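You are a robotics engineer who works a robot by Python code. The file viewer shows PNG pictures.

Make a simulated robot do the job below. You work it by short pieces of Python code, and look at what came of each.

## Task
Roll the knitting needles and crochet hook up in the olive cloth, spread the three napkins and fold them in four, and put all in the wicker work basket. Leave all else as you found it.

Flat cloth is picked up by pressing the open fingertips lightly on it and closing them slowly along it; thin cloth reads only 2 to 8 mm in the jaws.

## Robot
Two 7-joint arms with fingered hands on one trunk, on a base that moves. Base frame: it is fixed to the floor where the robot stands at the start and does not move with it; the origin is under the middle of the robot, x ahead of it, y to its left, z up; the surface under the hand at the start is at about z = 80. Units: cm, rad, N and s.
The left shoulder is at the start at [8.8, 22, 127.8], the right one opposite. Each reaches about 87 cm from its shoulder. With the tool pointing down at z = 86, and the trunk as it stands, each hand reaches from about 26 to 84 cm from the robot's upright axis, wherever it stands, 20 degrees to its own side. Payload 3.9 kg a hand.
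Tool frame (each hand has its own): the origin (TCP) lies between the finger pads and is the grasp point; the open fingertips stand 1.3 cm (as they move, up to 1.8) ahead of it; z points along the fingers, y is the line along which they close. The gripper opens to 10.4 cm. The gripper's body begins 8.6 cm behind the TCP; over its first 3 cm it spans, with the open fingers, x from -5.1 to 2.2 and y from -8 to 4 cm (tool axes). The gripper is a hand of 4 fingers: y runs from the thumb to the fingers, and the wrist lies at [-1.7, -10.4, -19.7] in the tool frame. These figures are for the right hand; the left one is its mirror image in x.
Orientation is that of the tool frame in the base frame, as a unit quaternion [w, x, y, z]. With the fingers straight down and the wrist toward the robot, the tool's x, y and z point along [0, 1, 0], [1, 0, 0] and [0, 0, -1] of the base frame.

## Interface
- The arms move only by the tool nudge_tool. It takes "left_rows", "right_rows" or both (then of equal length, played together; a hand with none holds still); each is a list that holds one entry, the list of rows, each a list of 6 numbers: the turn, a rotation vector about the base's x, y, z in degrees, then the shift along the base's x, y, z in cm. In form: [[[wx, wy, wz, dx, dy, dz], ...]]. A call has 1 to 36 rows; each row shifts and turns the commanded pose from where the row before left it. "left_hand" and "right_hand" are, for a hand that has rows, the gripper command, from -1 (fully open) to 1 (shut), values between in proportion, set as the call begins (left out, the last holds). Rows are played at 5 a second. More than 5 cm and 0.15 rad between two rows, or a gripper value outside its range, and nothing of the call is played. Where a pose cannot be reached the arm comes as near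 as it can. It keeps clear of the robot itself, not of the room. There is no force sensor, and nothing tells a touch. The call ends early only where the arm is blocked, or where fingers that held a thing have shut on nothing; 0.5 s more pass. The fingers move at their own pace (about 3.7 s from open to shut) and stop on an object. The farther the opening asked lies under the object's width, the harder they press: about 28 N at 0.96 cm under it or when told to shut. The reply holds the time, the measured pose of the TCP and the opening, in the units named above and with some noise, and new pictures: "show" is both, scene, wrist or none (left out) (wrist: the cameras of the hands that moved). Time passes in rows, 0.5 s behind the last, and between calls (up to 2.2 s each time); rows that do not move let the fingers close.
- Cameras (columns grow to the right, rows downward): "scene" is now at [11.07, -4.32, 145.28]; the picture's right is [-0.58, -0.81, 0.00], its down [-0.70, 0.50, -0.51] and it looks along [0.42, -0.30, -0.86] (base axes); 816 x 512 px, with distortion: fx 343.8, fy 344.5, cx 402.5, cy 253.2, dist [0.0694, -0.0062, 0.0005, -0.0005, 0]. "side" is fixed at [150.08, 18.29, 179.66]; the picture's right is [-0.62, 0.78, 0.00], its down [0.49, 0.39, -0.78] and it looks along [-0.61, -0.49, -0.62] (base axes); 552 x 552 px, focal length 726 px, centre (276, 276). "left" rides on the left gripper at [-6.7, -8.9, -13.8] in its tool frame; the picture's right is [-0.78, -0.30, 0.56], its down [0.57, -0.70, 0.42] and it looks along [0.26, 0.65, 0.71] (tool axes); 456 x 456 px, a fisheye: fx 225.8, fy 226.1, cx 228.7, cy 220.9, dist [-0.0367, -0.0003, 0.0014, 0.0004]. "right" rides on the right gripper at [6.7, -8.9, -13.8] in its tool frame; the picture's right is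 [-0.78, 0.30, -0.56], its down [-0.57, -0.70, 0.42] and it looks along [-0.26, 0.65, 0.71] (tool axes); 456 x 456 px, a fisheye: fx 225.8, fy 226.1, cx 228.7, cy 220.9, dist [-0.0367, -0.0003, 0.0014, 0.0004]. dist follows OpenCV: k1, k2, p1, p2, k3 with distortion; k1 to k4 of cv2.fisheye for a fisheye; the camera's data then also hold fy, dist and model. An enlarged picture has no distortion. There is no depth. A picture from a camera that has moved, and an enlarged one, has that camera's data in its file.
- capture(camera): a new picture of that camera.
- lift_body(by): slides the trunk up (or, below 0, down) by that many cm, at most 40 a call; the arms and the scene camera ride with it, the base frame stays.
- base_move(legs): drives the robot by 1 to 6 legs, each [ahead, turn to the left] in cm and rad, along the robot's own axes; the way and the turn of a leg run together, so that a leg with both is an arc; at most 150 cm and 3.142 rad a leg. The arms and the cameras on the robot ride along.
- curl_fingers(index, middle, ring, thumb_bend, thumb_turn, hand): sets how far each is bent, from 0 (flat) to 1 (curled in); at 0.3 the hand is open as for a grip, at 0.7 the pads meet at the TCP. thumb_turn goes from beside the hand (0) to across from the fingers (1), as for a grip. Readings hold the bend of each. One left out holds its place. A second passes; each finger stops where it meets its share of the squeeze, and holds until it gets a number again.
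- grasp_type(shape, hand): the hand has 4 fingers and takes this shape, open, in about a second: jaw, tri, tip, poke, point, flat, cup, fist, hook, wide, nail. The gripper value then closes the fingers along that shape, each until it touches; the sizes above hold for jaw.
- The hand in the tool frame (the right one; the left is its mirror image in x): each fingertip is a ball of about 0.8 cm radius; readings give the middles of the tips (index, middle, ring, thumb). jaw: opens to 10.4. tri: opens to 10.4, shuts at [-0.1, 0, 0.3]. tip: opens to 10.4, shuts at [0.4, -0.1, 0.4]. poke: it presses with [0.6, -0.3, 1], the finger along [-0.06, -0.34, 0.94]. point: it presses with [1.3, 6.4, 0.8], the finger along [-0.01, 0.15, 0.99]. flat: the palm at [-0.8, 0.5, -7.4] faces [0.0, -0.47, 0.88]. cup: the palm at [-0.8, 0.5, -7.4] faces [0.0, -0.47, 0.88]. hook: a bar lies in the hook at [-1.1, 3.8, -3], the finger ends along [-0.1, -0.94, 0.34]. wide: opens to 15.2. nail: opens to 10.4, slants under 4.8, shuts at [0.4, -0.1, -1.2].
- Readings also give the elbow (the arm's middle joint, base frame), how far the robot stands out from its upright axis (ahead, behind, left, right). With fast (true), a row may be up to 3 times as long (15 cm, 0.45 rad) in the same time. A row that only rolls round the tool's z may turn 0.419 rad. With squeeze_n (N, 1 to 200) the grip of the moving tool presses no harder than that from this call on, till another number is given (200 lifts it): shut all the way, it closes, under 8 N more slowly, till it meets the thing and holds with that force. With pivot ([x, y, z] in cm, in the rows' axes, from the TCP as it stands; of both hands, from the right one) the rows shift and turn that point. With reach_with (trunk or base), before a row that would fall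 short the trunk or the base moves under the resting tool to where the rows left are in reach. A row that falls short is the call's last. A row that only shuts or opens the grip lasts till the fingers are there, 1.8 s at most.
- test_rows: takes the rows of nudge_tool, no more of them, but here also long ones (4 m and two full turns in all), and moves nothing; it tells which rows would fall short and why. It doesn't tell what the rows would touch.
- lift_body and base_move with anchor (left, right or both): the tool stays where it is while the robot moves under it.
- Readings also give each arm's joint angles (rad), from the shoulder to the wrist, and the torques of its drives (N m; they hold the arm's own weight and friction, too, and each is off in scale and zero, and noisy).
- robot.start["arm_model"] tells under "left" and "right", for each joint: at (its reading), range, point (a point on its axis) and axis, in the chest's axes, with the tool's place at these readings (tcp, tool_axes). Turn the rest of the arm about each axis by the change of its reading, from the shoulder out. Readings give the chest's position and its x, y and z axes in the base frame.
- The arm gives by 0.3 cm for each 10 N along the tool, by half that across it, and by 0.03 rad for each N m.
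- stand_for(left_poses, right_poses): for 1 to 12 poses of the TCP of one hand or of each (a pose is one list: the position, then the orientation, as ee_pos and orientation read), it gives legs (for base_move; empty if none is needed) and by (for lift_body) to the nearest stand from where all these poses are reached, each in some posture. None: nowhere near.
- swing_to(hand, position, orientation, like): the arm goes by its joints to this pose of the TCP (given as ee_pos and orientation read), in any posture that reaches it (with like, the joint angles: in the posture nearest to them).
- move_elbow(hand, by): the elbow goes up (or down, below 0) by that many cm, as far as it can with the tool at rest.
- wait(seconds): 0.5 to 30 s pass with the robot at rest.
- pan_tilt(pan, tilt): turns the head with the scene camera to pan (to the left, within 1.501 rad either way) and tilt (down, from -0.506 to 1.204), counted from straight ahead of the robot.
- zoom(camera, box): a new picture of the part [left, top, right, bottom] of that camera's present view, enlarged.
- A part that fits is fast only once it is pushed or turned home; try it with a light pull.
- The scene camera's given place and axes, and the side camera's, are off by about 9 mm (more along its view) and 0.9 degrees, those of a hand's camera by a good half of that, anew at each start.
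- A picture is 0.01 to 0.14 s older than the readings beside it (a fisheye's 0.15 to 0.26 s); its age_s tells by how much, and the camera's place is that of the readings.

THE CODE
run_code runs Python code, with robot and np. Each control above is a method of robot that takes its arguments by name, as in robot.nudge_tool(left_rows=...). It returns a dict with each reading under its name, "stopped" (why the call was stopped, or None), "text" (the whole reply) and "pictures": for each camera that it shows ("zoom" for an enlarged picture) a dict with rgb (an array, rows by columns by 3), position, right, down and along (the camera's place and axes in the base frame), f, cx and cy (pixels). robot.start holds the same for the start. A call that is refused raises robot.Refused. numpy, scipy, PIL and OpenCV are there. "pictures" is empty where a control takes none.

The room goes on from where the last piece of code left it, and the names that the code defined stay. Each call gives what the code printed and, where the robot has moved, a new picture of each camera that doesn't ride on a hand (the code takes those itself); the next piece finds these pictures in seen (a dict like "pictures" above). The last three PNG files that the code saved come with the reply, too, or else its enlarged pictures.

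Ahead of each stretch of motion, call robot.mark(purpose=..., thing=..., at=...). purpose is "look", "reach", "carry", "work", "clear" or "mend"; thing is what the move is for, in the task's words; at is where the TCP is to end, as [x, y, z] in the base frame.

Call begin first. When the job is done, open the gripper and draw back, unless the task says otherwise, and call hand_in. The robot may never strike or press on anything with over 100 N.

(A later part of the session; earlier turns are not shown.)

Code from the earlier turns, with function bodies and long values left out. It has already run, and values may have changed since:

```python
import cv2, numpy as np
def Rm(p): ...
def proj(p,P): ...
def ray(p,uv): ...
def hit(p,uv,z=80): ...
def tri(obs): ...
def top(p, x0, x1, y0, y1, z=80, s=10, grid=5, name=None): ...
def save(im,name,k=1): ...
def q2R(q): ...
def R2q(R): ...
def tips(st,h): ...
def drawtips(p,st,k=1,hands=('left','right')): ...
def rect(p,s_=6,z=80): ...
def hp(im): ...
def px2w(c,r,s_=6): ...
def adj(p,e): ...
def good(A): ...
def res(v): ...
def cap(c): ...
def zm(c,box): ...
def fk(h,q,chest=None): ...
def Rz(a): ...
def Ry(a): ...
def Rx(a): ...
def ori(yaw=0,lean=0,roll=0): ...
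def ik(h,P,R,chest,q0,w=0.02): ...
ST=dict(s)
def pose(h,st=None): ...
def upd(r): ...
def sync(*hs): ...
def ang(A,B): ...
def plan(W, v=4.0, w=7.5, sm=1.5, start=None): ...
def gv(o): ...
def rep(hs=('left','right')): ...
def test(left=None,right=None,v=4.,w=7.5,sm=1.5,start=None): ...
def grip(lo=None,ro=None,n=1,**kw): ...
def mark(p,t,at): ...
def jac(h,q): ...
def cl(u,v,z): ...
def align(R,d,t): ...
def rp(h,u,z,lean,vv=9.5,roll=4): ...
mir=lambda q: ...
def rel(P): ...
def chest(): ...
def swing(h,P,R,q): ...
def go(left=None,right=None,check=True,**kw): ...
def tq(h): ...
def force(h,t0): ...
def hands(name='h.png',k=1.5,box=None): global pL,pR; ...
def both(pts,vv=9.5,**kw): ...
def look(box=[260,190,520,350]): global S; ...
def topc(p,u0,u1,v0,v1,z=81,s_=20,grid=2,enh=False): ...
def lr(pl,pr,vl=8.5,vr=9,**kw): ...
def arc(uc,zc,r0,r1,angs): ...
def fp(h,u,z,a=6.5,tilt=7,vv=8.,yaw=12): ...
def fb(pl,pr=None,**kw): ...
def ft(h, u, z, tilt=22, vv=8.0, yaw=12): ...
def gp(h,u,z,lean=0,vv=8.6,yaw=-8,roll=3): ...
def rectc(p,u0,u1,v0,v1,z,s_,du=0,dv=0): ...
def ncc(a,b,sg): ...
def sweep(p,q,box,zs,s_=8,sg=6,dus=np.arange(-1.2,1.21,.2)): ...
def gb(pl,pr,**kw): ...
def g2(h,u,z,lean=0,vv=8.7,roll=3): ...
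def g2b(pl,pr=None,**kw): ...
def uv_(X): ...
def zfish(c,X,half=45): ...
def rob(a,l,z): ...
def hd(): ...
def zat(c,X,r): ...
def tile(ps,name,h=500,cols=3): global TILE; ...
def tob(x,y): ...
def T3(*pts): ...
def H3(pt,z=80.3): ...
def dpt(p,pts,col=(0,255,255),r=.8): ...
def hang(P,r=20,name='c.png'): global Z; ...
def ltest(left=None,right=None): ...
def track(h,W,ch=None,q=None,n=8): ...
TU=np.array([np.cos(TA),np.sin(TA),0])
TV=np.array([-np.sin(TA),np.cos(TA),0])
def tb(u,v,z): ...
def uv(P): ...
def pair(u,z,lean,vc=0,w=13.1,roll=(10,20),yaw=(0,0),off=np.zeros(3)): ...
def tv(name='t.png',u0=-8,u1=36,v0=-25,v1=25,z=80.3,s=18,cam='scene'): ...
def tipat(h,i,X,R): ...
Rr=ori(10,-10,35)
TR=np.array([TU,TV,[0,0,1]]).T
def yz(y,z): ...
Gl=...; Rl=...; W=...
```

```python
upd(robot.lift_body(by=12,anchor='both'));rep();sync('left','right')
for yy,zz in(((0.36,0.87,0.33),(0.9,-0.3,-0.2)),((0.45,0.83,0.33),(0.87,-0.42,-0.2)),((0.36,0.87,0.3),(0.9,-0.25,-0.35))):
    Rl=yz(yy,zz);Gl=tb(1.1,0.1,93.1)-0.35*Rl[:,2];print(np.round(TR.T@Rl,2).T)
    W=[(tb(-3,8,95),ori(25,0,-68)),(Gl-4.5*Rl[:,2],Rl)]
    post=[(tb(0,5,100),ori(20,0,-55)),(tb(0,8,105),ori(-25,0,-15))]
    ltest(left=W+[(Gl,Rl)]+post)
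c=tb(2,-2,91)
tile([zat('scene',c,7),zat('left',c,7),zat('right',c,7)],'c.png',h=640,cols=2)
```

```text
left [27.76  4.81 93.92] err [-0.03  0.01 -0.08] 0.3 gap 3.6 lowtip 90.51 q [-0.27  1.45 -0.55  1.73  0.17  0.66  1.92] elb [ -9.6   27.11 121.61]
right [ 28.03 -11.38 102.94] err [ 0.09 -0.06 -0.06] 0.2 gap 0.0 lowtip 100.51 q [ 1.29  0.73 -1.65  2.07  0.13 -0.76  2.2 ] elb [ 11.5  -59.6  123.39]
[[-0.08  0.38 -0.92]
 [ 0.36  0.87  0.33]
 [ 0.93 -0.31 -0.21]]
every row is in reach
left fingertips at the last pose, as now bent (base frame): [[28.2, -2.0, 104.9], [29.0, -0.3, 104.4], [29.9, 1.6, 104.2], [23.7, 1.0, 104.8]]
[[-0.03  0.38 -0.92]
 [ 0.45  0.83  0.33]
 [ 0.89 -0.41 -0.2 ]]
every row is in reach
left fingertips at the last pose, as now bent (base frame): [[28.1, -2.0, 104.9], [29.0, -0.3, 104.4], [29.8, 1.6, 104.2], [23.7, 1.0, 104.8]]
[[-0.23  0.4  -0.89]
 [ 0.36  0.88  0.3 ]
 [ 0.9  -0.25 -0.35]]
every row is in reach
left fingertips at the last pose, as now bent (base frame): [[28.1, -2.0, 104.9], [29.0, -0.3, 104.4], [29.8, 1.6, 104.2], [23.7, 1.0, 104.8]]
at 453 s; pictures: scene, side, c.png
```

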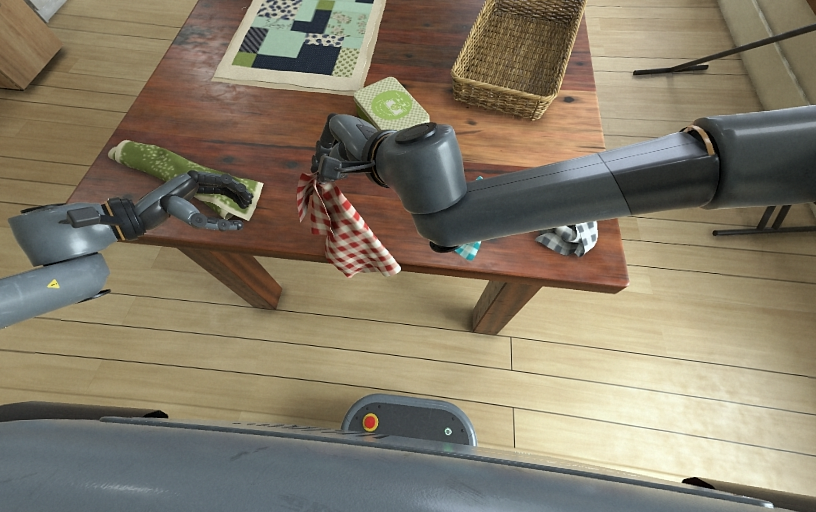

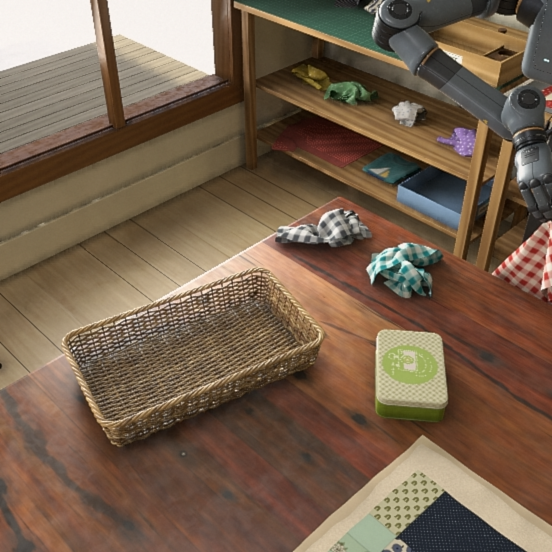

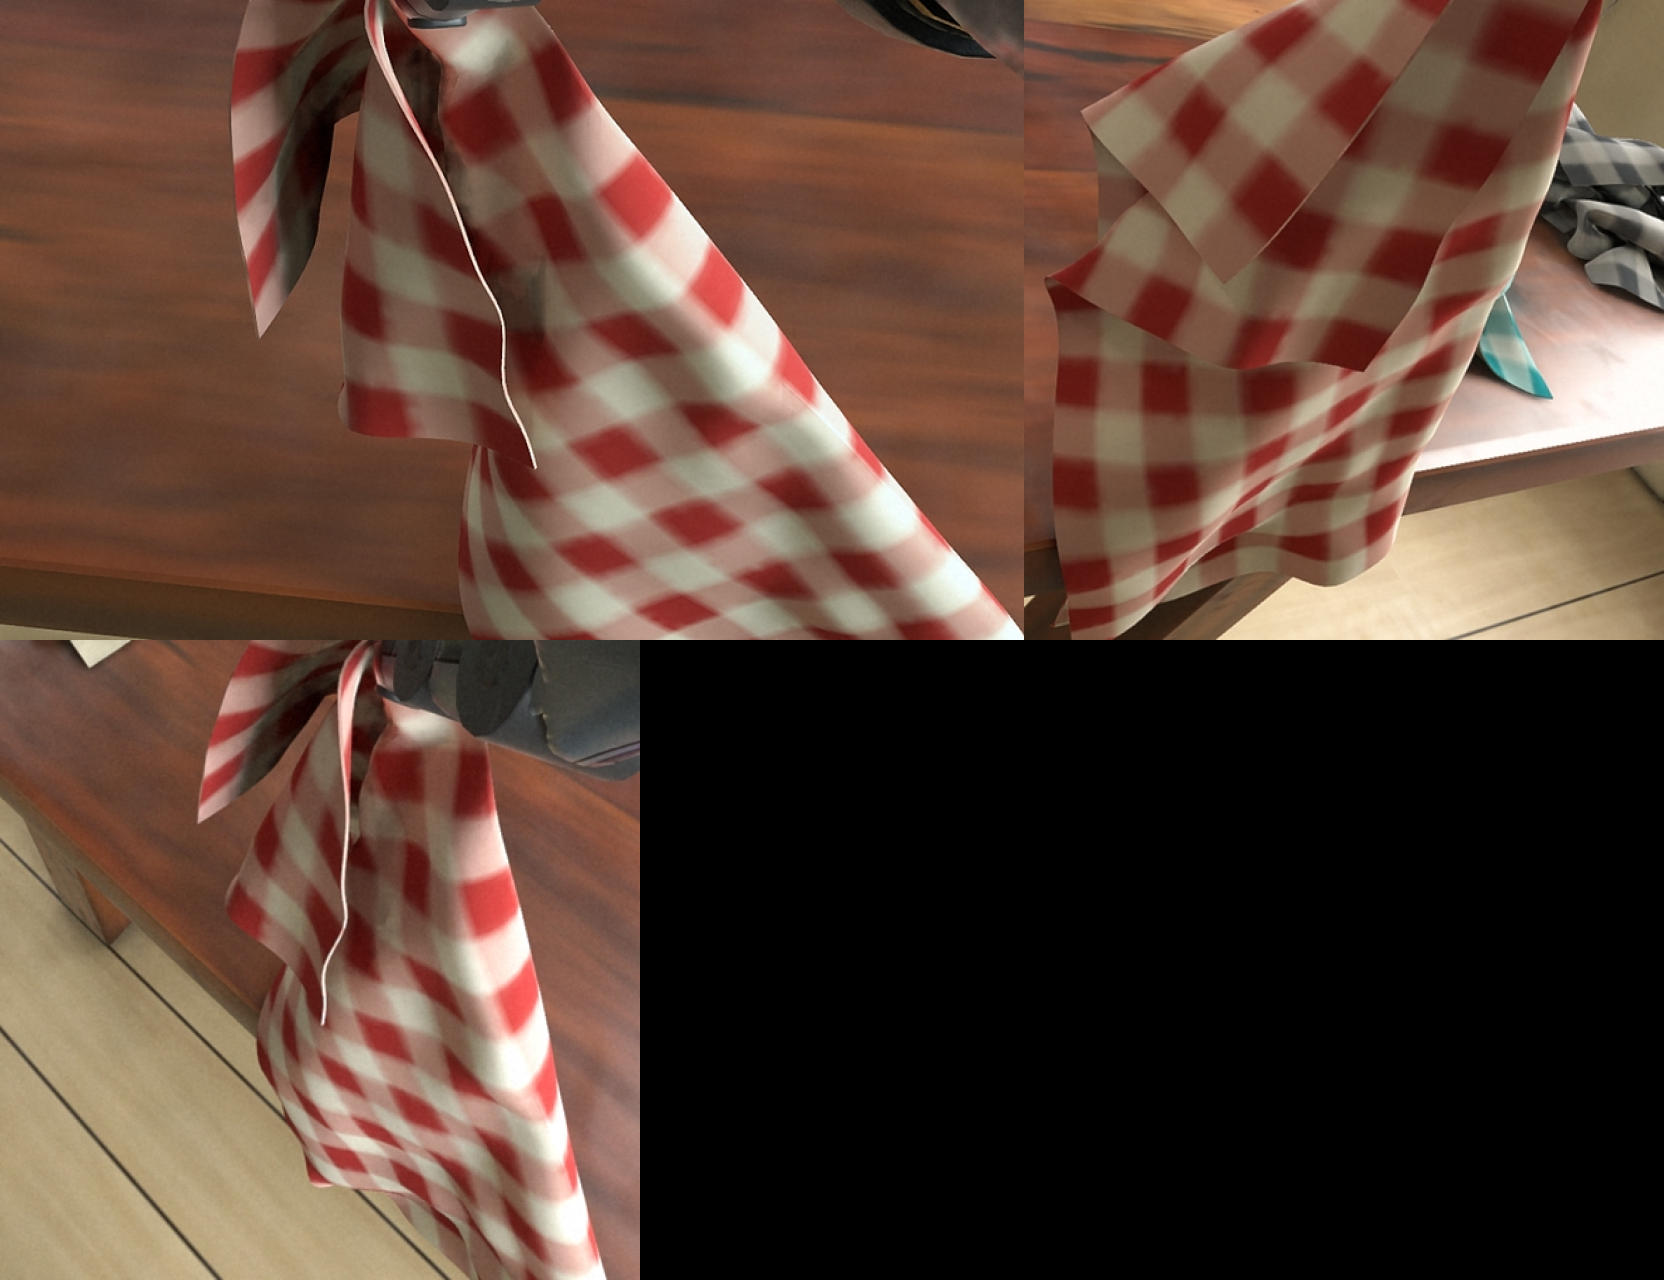

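```python
Rl=yz((0.36,0.87,0.33),(0.9,-0.3,-0.2));Gl=tb(1.1,0.1,93.2)-0.35*Rl[:,2]
mark('mend','red napkin',Gl)
go(left=[(tb(-3,8,95),ori(25,0,-68)),(Gl-4.8*Rl[:,2],Rl)],lo=9.4,v=2.5,w=7)
pt=Gl+np.array(ST['left_fingertips'])@Rl.T;print([uv(t) for t in pt])
c=tb(1,0,92)
tile([dpt(zat('scene',c,8),pt),dpt(zat('left',c,8),pt),dpt(zat('right',c,8),pt)],'c.png',h=640,cols=2)
```

```text
left [21.84 -6.   94.32] err [ 0.01 -0.09  0.06] 0.2 gap 9.24 lowtip 91.62 q [-0.25  1.04 -0.94  2.35  1.81  1.39 -0.15] elb [-13.    22.41 110.29]
[array([ 3.18,  4.38, 96.07]), array([ 2.98,  5.27, 93.98]), array([ 2.56,  6.25, 91.95]), array([-0.94, -4.72, 91.38])]
at 456 s; pictures: scene, side, c.png
```

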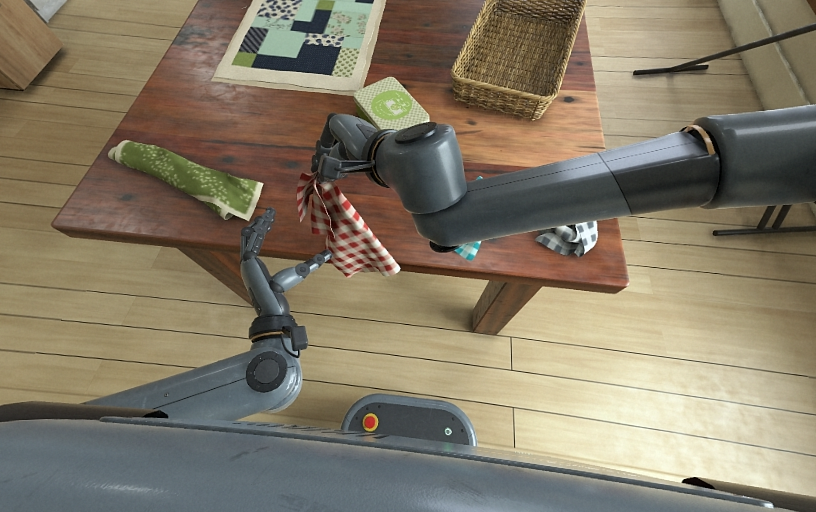

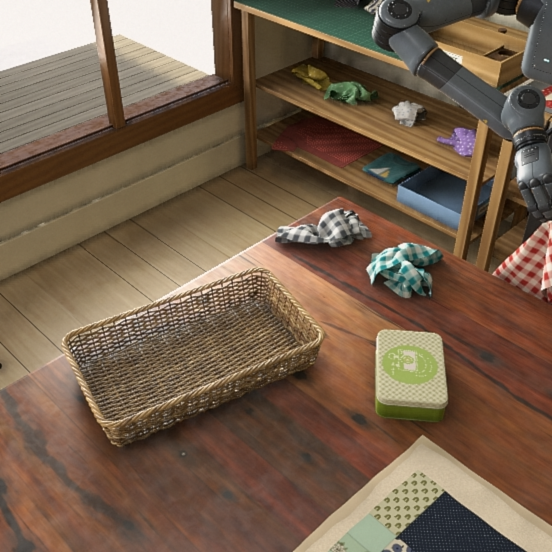

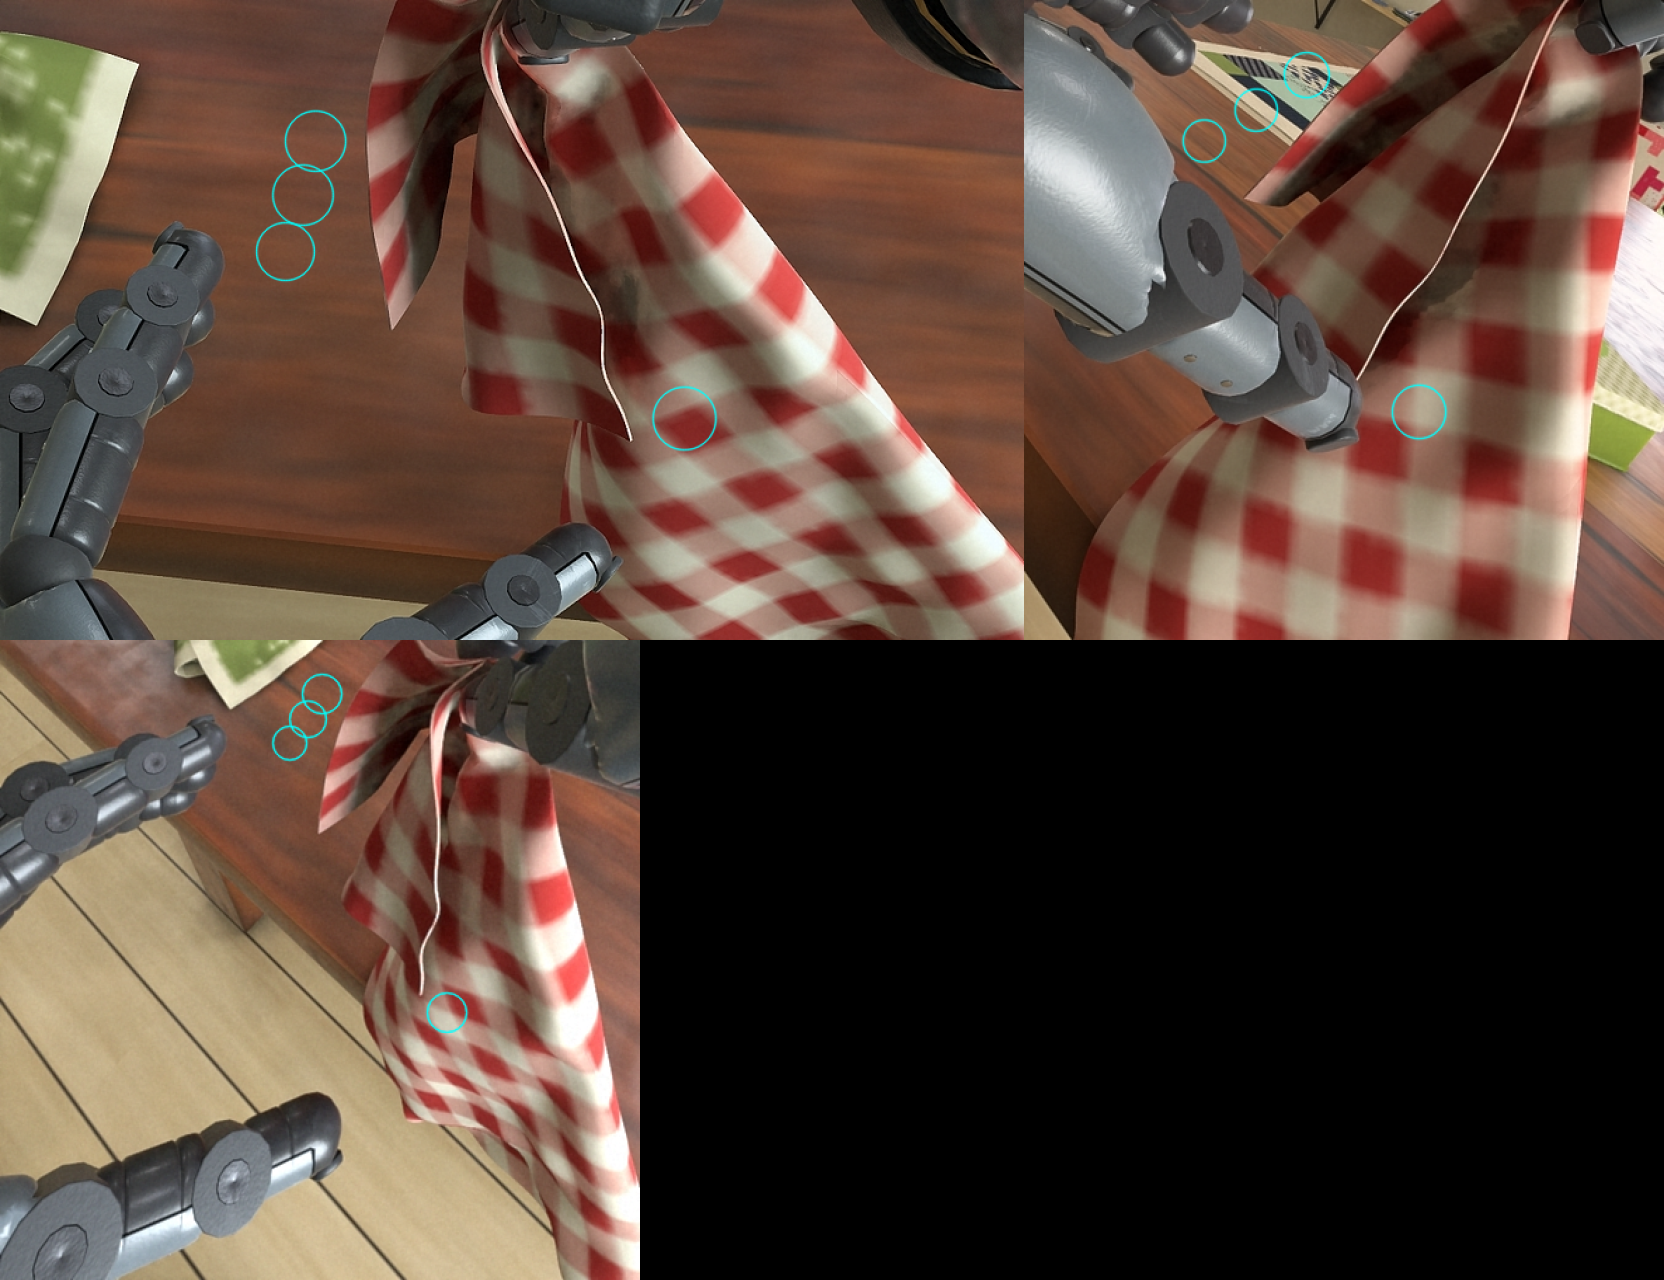

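```python
Rl=yz((0.2,0.92,0.32),(0.95,-0.15,-0.2));Gl=tb(1.4,-0.05,93.2)-0.3*Rl[:,2]
go(left=[(Gl-2.5*Rl[:,2]-0.3*TV,Rl),(Gl,Rl)],v=1.3,w=4)
Z1=[zat('scene',c,8),zat('left',c,8),zat('right',c,8)]
grip(lo=4.0,n=9,squeeze_n=15)
tile(Z1+[zat('scene',c,8),zat('left',c,8),zat('right',c,8)],'c.png',h=500,cols=3)
```

```text
left [26.39 -8.17 93.36] err [-0.01 -0.03  0.1 ] 0.3 gap 9.24 lowtip 90.74 q [-0.15  0.78 -0.9   2.2   1.86  1.46 -0.29] elb [-11.39  17.2  104.41]
left [26.42 -8.16 93.33] err [ 0.02 -0.02  0.07] 0.3 gap 2.46 lowtip 90.03 q [-0.14  0.77 -0.9   2.2   1.86  1.46 -0.29] elb [-11.39  17.2  104.41]
at 461 s; pictures: scene, side, c.png
```

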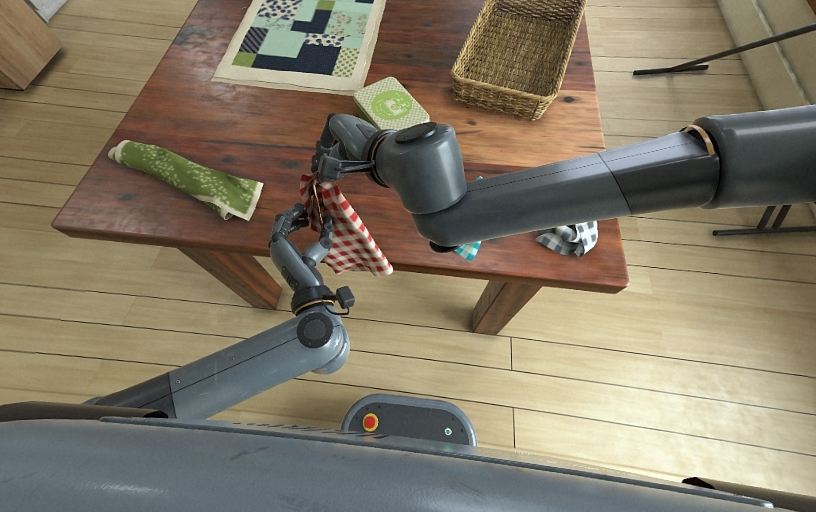

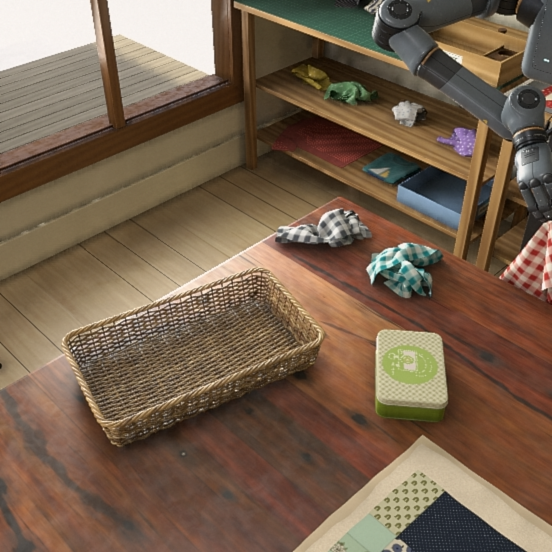

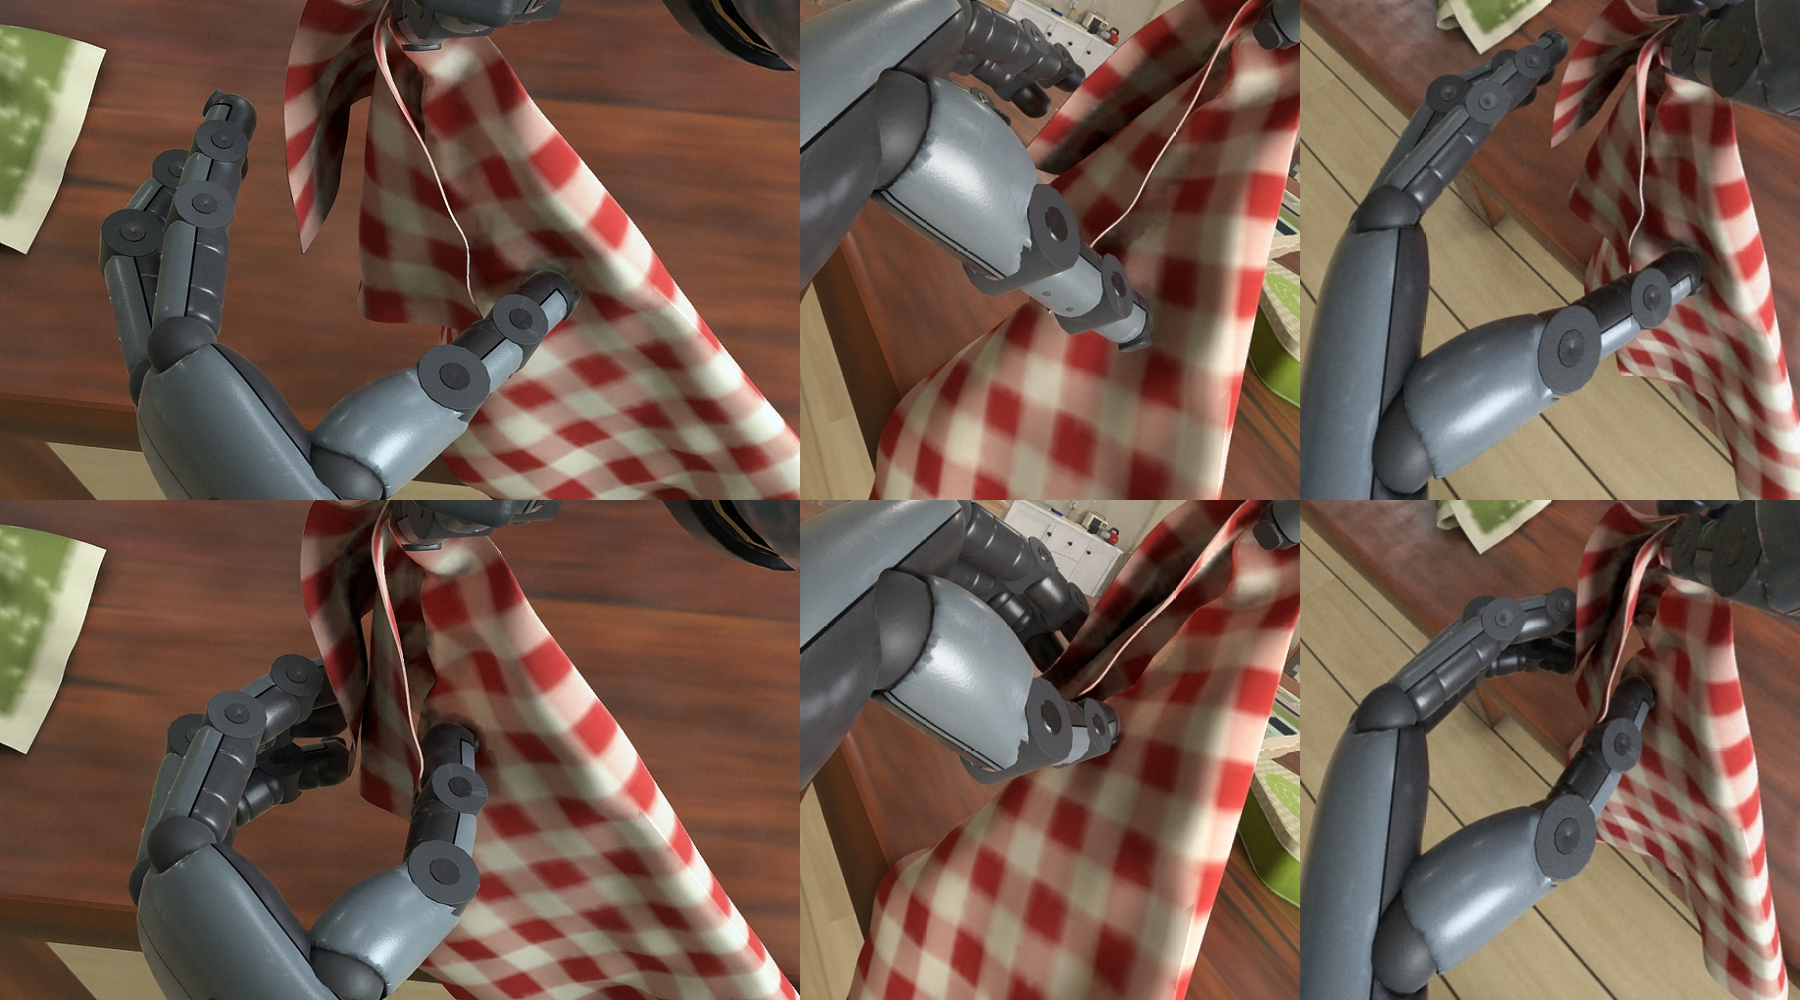

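```python
go(left=[(Gl-0.5*Rl[:,2],Rl)],v=.25,lo=0,squeeze_n=15,post=3)
print(np.array(ST['left_fingertips']))
Z1=[zat('scene',c,8),zat('left',c,8),zat('right',c,8)]
L=[(tb(-0.5,3,97),Rl),(tb(0,6.5,104),ori(20,0,-55)),(tb(0,8.5,110),ori(-30,-5,-20))]
Rw=[(tb(2.5,-3,105),Rr),(tb(1,-3,108),ori(15,-8,32)),(tb(0,-3,110),ori(22,-5,30))]
for a,b in zip(L,Rw):print(np.linalg.norm(a[0]-b[0]))
test(left=L,right=Rw,v=2.5)
tile(Z1,'c.png',h=500,cols=3)
```

```text
left [25.94 -8.01 93.45] err [ 0.01 -0.    0.09] 0.3 gap 0.51 lowtip 90.03 q [-0.16  0.78 -0.9   2.21  1.85  1.46 -0.28] elb [-11.69  17.4  104.61]
[[-0.74  0.9   0.39]
 [ 1.12  0.93  0.31]
 [ 2.96  0.5   0.15]
 [-0.12 -0.65  0.09]]
10.44030650891055
10.35615758860399
11.5
19 left hand would fall short: row 7, 8, 9, 14, 15, 16, 17, 18 (row 7: joint 4, 5 at its end (1 is at the shoulder); short by 0.6 cm and 0.07 rad; another posture of the arm reaches the last pose; with reach_with the robot looks for a place from which the rows are in reach)
left fingertips at the last pose, as now bent (base frame): [[26.6, -0.7, 110.0], [27.5, 0.8, 109.4], [28.1, 2.6, 109.0], [25.6, 0.7, 110.0]]
right fingertips at the last pose, as now bent (base frame): [[25.1, -10.1, 110.0], [25.5, -11.6, 109.2], [26.0, -13.3, 108.6], [24.1, -11.3, 109.7]]
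at 464 s; pictures: scene, side, c.png
```

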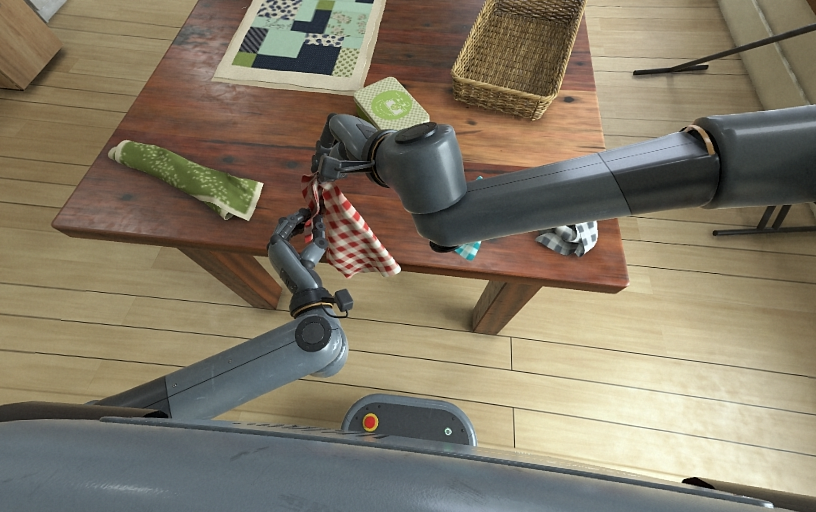

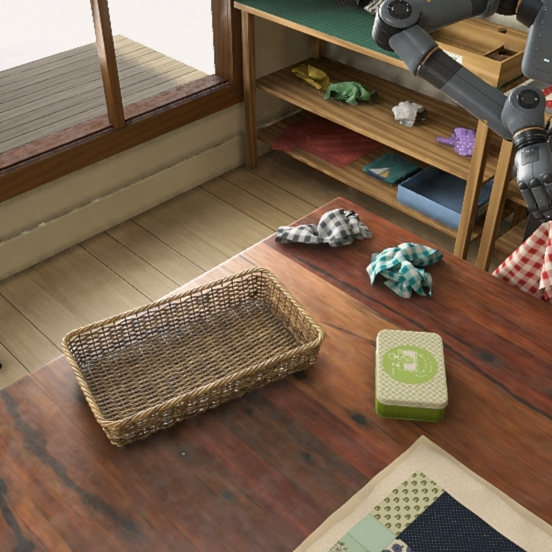

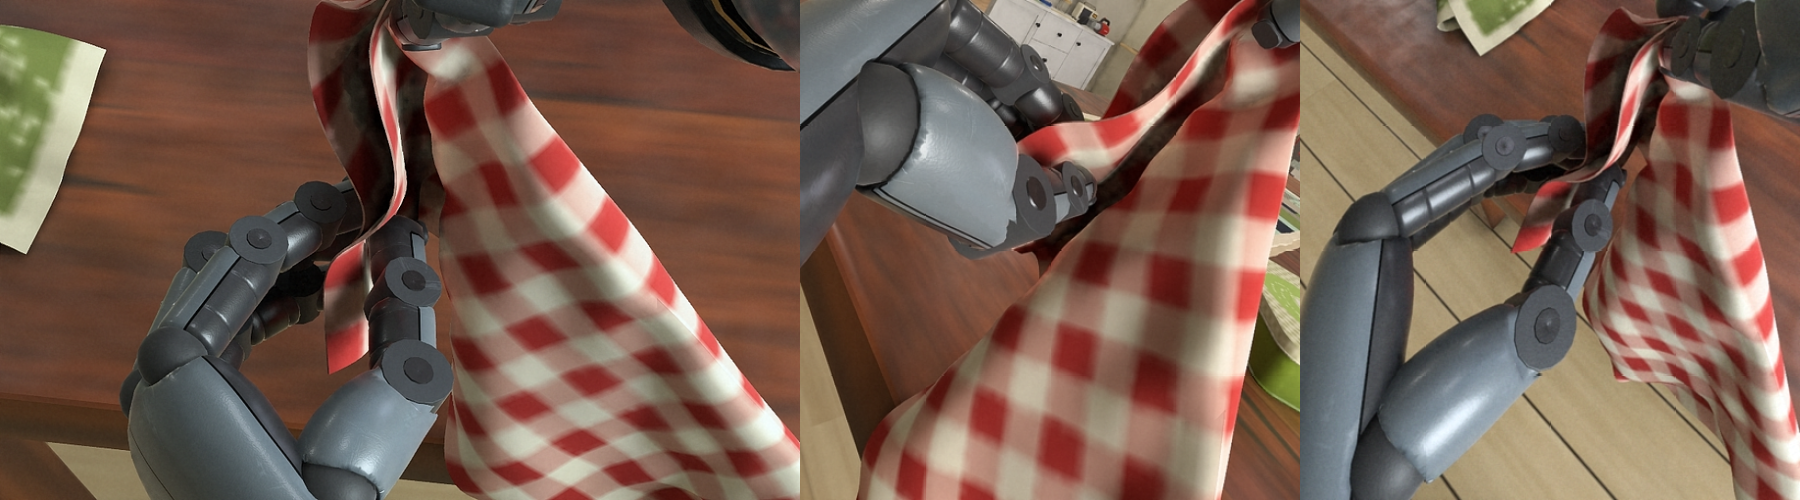

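```python
def tryp(L,Rw,v=2.5):
    print([round(np.linalg.norm(a[0]-b[0]),1) for a,b in zip(L,Rw)]);test(left=L,right=Rw,v=v)
L=[(tb(2,3,95),ori(50,0,-75)),(tb(4,5.5,98),ori(5,0,-62)),(tb(5,7,102),ori(-25,-5,-45)),(tb(5,7.5,106),ori(-32,-5,-22))]
Rw=[(tb(4,-3,103),Rr),(tb(5,-3,104),ori(14,-9,34)),(tb(5,-3,105),ori(18,-7,32)),(tb(5,-3,106),ori(22,-5,30))]
tryp(L,Rw);track('left',L)
```

```text
[np.float64(10.2), np.float64(10.5), np.float64(10.4), np.float64(10.5)]
20 every row is in reach
left fingertips at the last pose, as now bent (base frame): [[31.5, -2.3, 106.0], [32.4, -0.9, 105.4], [33.0, 0.9, 104.9], [30.5, -0.9, 106.0]]
right fingertips at the last pose, as now bent (base frame): [[30.0, -10.6, 106.0], [30.5, -12.2, 105.2], [30.9, -13.9, 104.6], [29.0, -11.9, 105.7]]
[-0.19  1.25 -0.67  2.39  2.35  1.01  0.04] 0.0
[-0.06  1.68 -0.68  2.21  1.34  0.26  1.12] 0.03
[ 0.57  1.72 -1.2   1.84 -0.01  0.63  2.1 ] 0.0
[ 0.74  1.87 -1.18  1.96 -0.51  0.53  2.4 ] 0.0
at 464 s; pictures: scene, side
```

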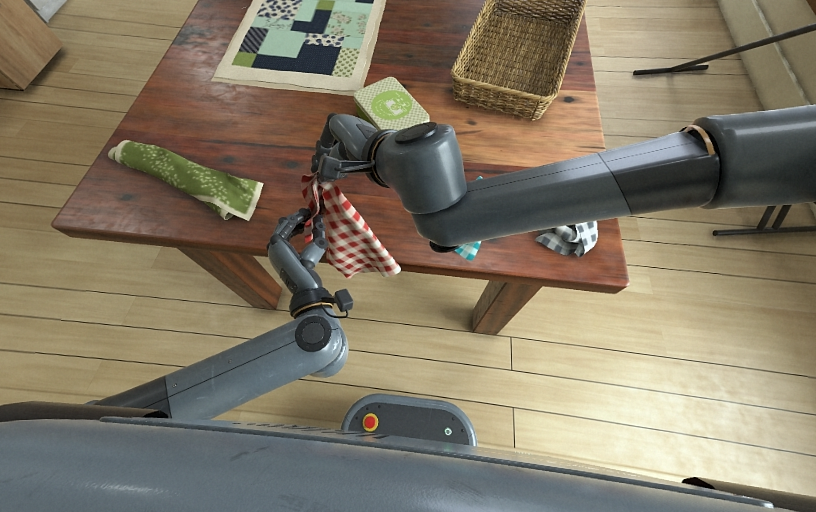

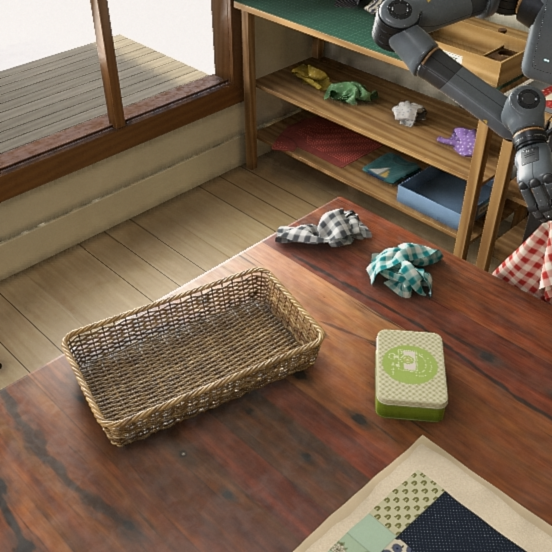

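```python
def sph(h,P,R):
    s=1 if h=='right' else -1
    S_=[((6.7,-8.9,-14.5),2.6),((-1.5,0,-5),3.6),((-1.5,-2,-10),4.5),((-1.5,-6,-14.5),4.2),((-1.7,-10.4,-19.7),5),((3,-9,-17),2)]
    return [(np.array(P)+R@np.array([s*a[0],a[1],a[2]]),r) for a,r in S_]
def clr(L,Rw):
    out=[]
    for a,b in zip(L,Rw): out.append(round(min(np.linalg.norm(p-q)-r1-r2 for p,r1 in sph('left',*a) for q,r2 in sph('right',*b)),1))
    return [float(x) for x in out]
print(clr(L,Rw))
mark('mend','red napkin',L[-1][0])
go(left=L,right=Rw,v=2.5,post=2)
c=tb(3,2,97)
tile([zat('scene',c,13),zat('left',c,12),zat('right',c,12)],'c.png',h=640,cols=2)
```

```text
[11.4, 12.4, 11.4, 9.9]
left [ 31.12  -1.16 106.06] err [-0.01 -0.04  0.06] 0.1 gap 0.33 lowtip 104.24 q [ 0.73  1.87 -1.17  1.96 -0.51  0.53  2.4 ] elb [ -3.99  25.8  134.49]
right [ 29.87 -11.56 106.1 ] err [-0.05 -0.01  0.1 ] 0.4 gap 0.0 lowtip 103.84 q [ 1.59  0.77 -1.75  2.02  0.58 -0.49  1.94] elb [ 12.5  -58.19 131.9 ]
at 469 s; pictures: scene, side, c.png
```

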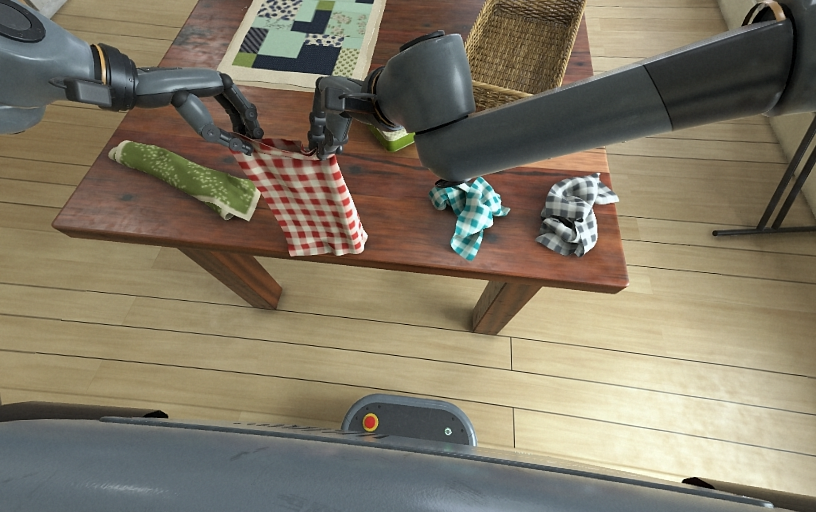

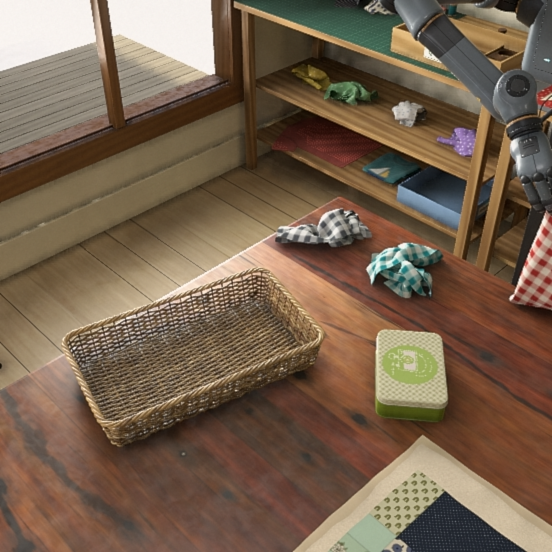

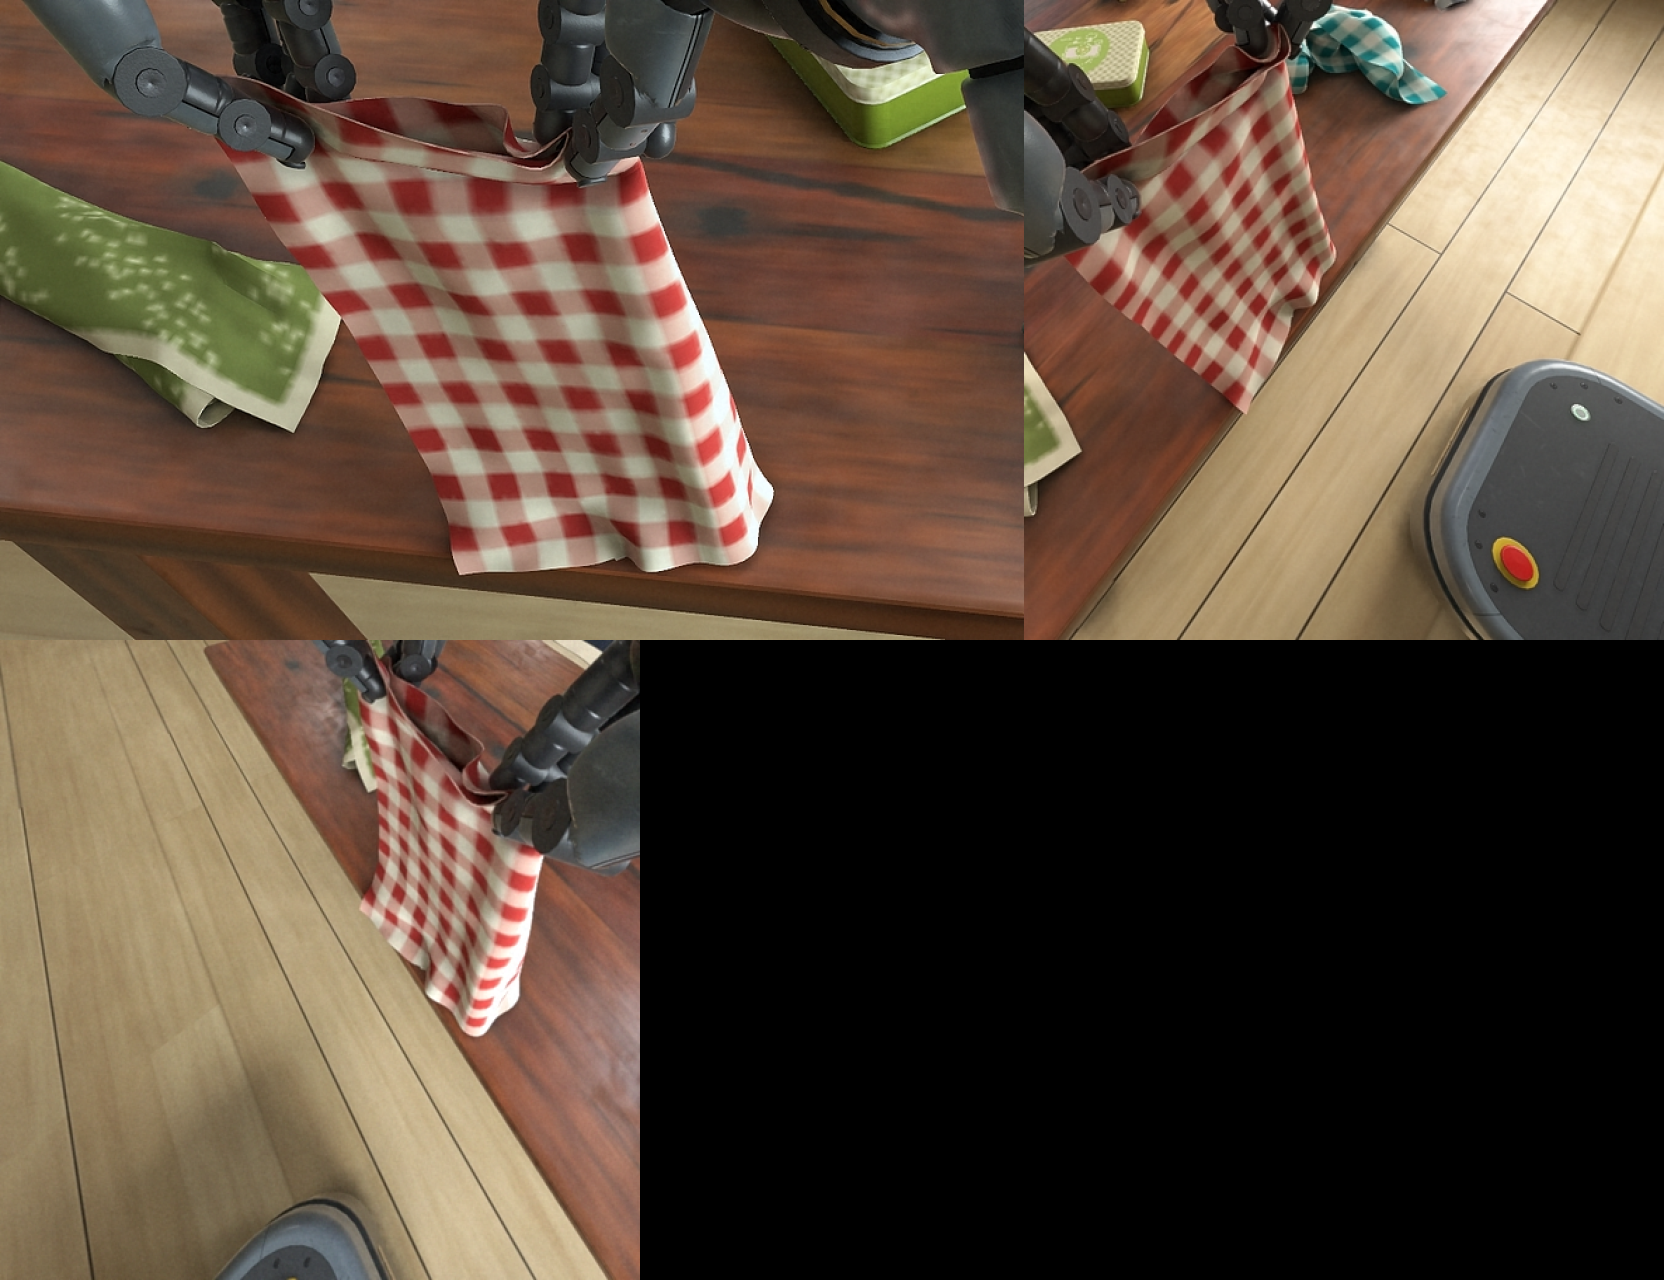

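```python
def pr2(u,z,lean,vl,vr,yl=-20,yr=22,rl=18,rr=22):
    return (tb(u,vl,z),ori(-6.6+yl,lean,-rl)),(tb(u,vr,z),ori(-6.6+yr,lean,rr))
seq=[(2,110,-5,8.2,-2.3),(-3.5,109,-3,8.9,-1.6),(-3.5,99,0,9.4,-1.1),(7,88,0,9.5,-1),(15,85,0,9.5,-1),(22.5,83.2,-5,9.5,-1)]
W=[pr2(*s) for s in seq];L=[w[0] for w in W];Rw=[w[1] for w in W]
print(clr(L,Rw));test(left=L,right=Rw,v=2.5)
```

```text
[9.4, 9.3, 9.1, 9.1, 9.1, 9.4]
23 every row is in reach
left fingertips at the last pose, as now bent (base frame): [[49.1, -2.4, 83.2], [49.9, -0.7, 82.7], [50.3, 1.2, 82.4], [48.0, -1.0, 83.2]]
right fingertips at the last pose, as now bent (base frame): [[47.7, -10.7, 83.1], [48.0, -12.4, 82.5], [48.3, -14.2, 82.2], [46.6, -11.9, 82.9]]
at 469 s; pictures: scene, side
```

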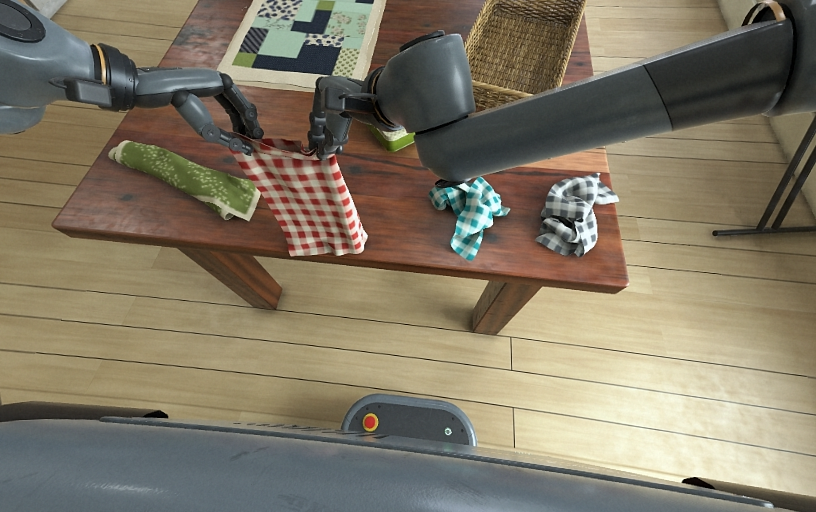

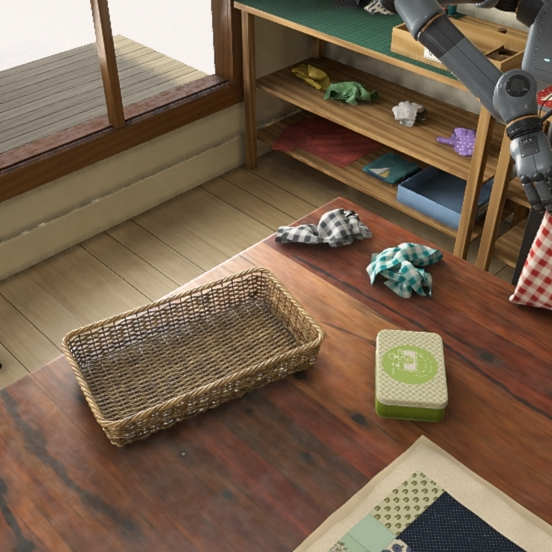

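```python
mark('work','red napkin',L[-1][0])
go(left=L,right=Rw,v=[3,3,3,2.5,2.5,2],sm=2.5,post=1)
tv(u0=-8,u1=30,v0=-10,v1=22,s=22,z=80.6)
c=tb(8,4,81)
tile([zat('left',c,13),zat('right',c,13)],'c.png',h=640,cols=2)
```

```text
left [48.73 -1.18 83.21] err [-0.01 -0.03  0.01] 0.2 gap 0.33 lowtip 81.58 q [ 0.82  0.95 -1.37  0.86 -0.45  0.53  2.08] elb [ 10.91  15.4  115.9 ]
right [ 47.4  -11.48  83.23] err [-0.14  0.1   0.03] 0.4 gap 0.0 lowtip 81.34 q [ 1.36 -0.01 -2.22  0.68  0.86 -0.02  1.85] elb [ 13.12 -40.01 117.79]
at 474 s; pictures: scene, side, t.png, c.png
```

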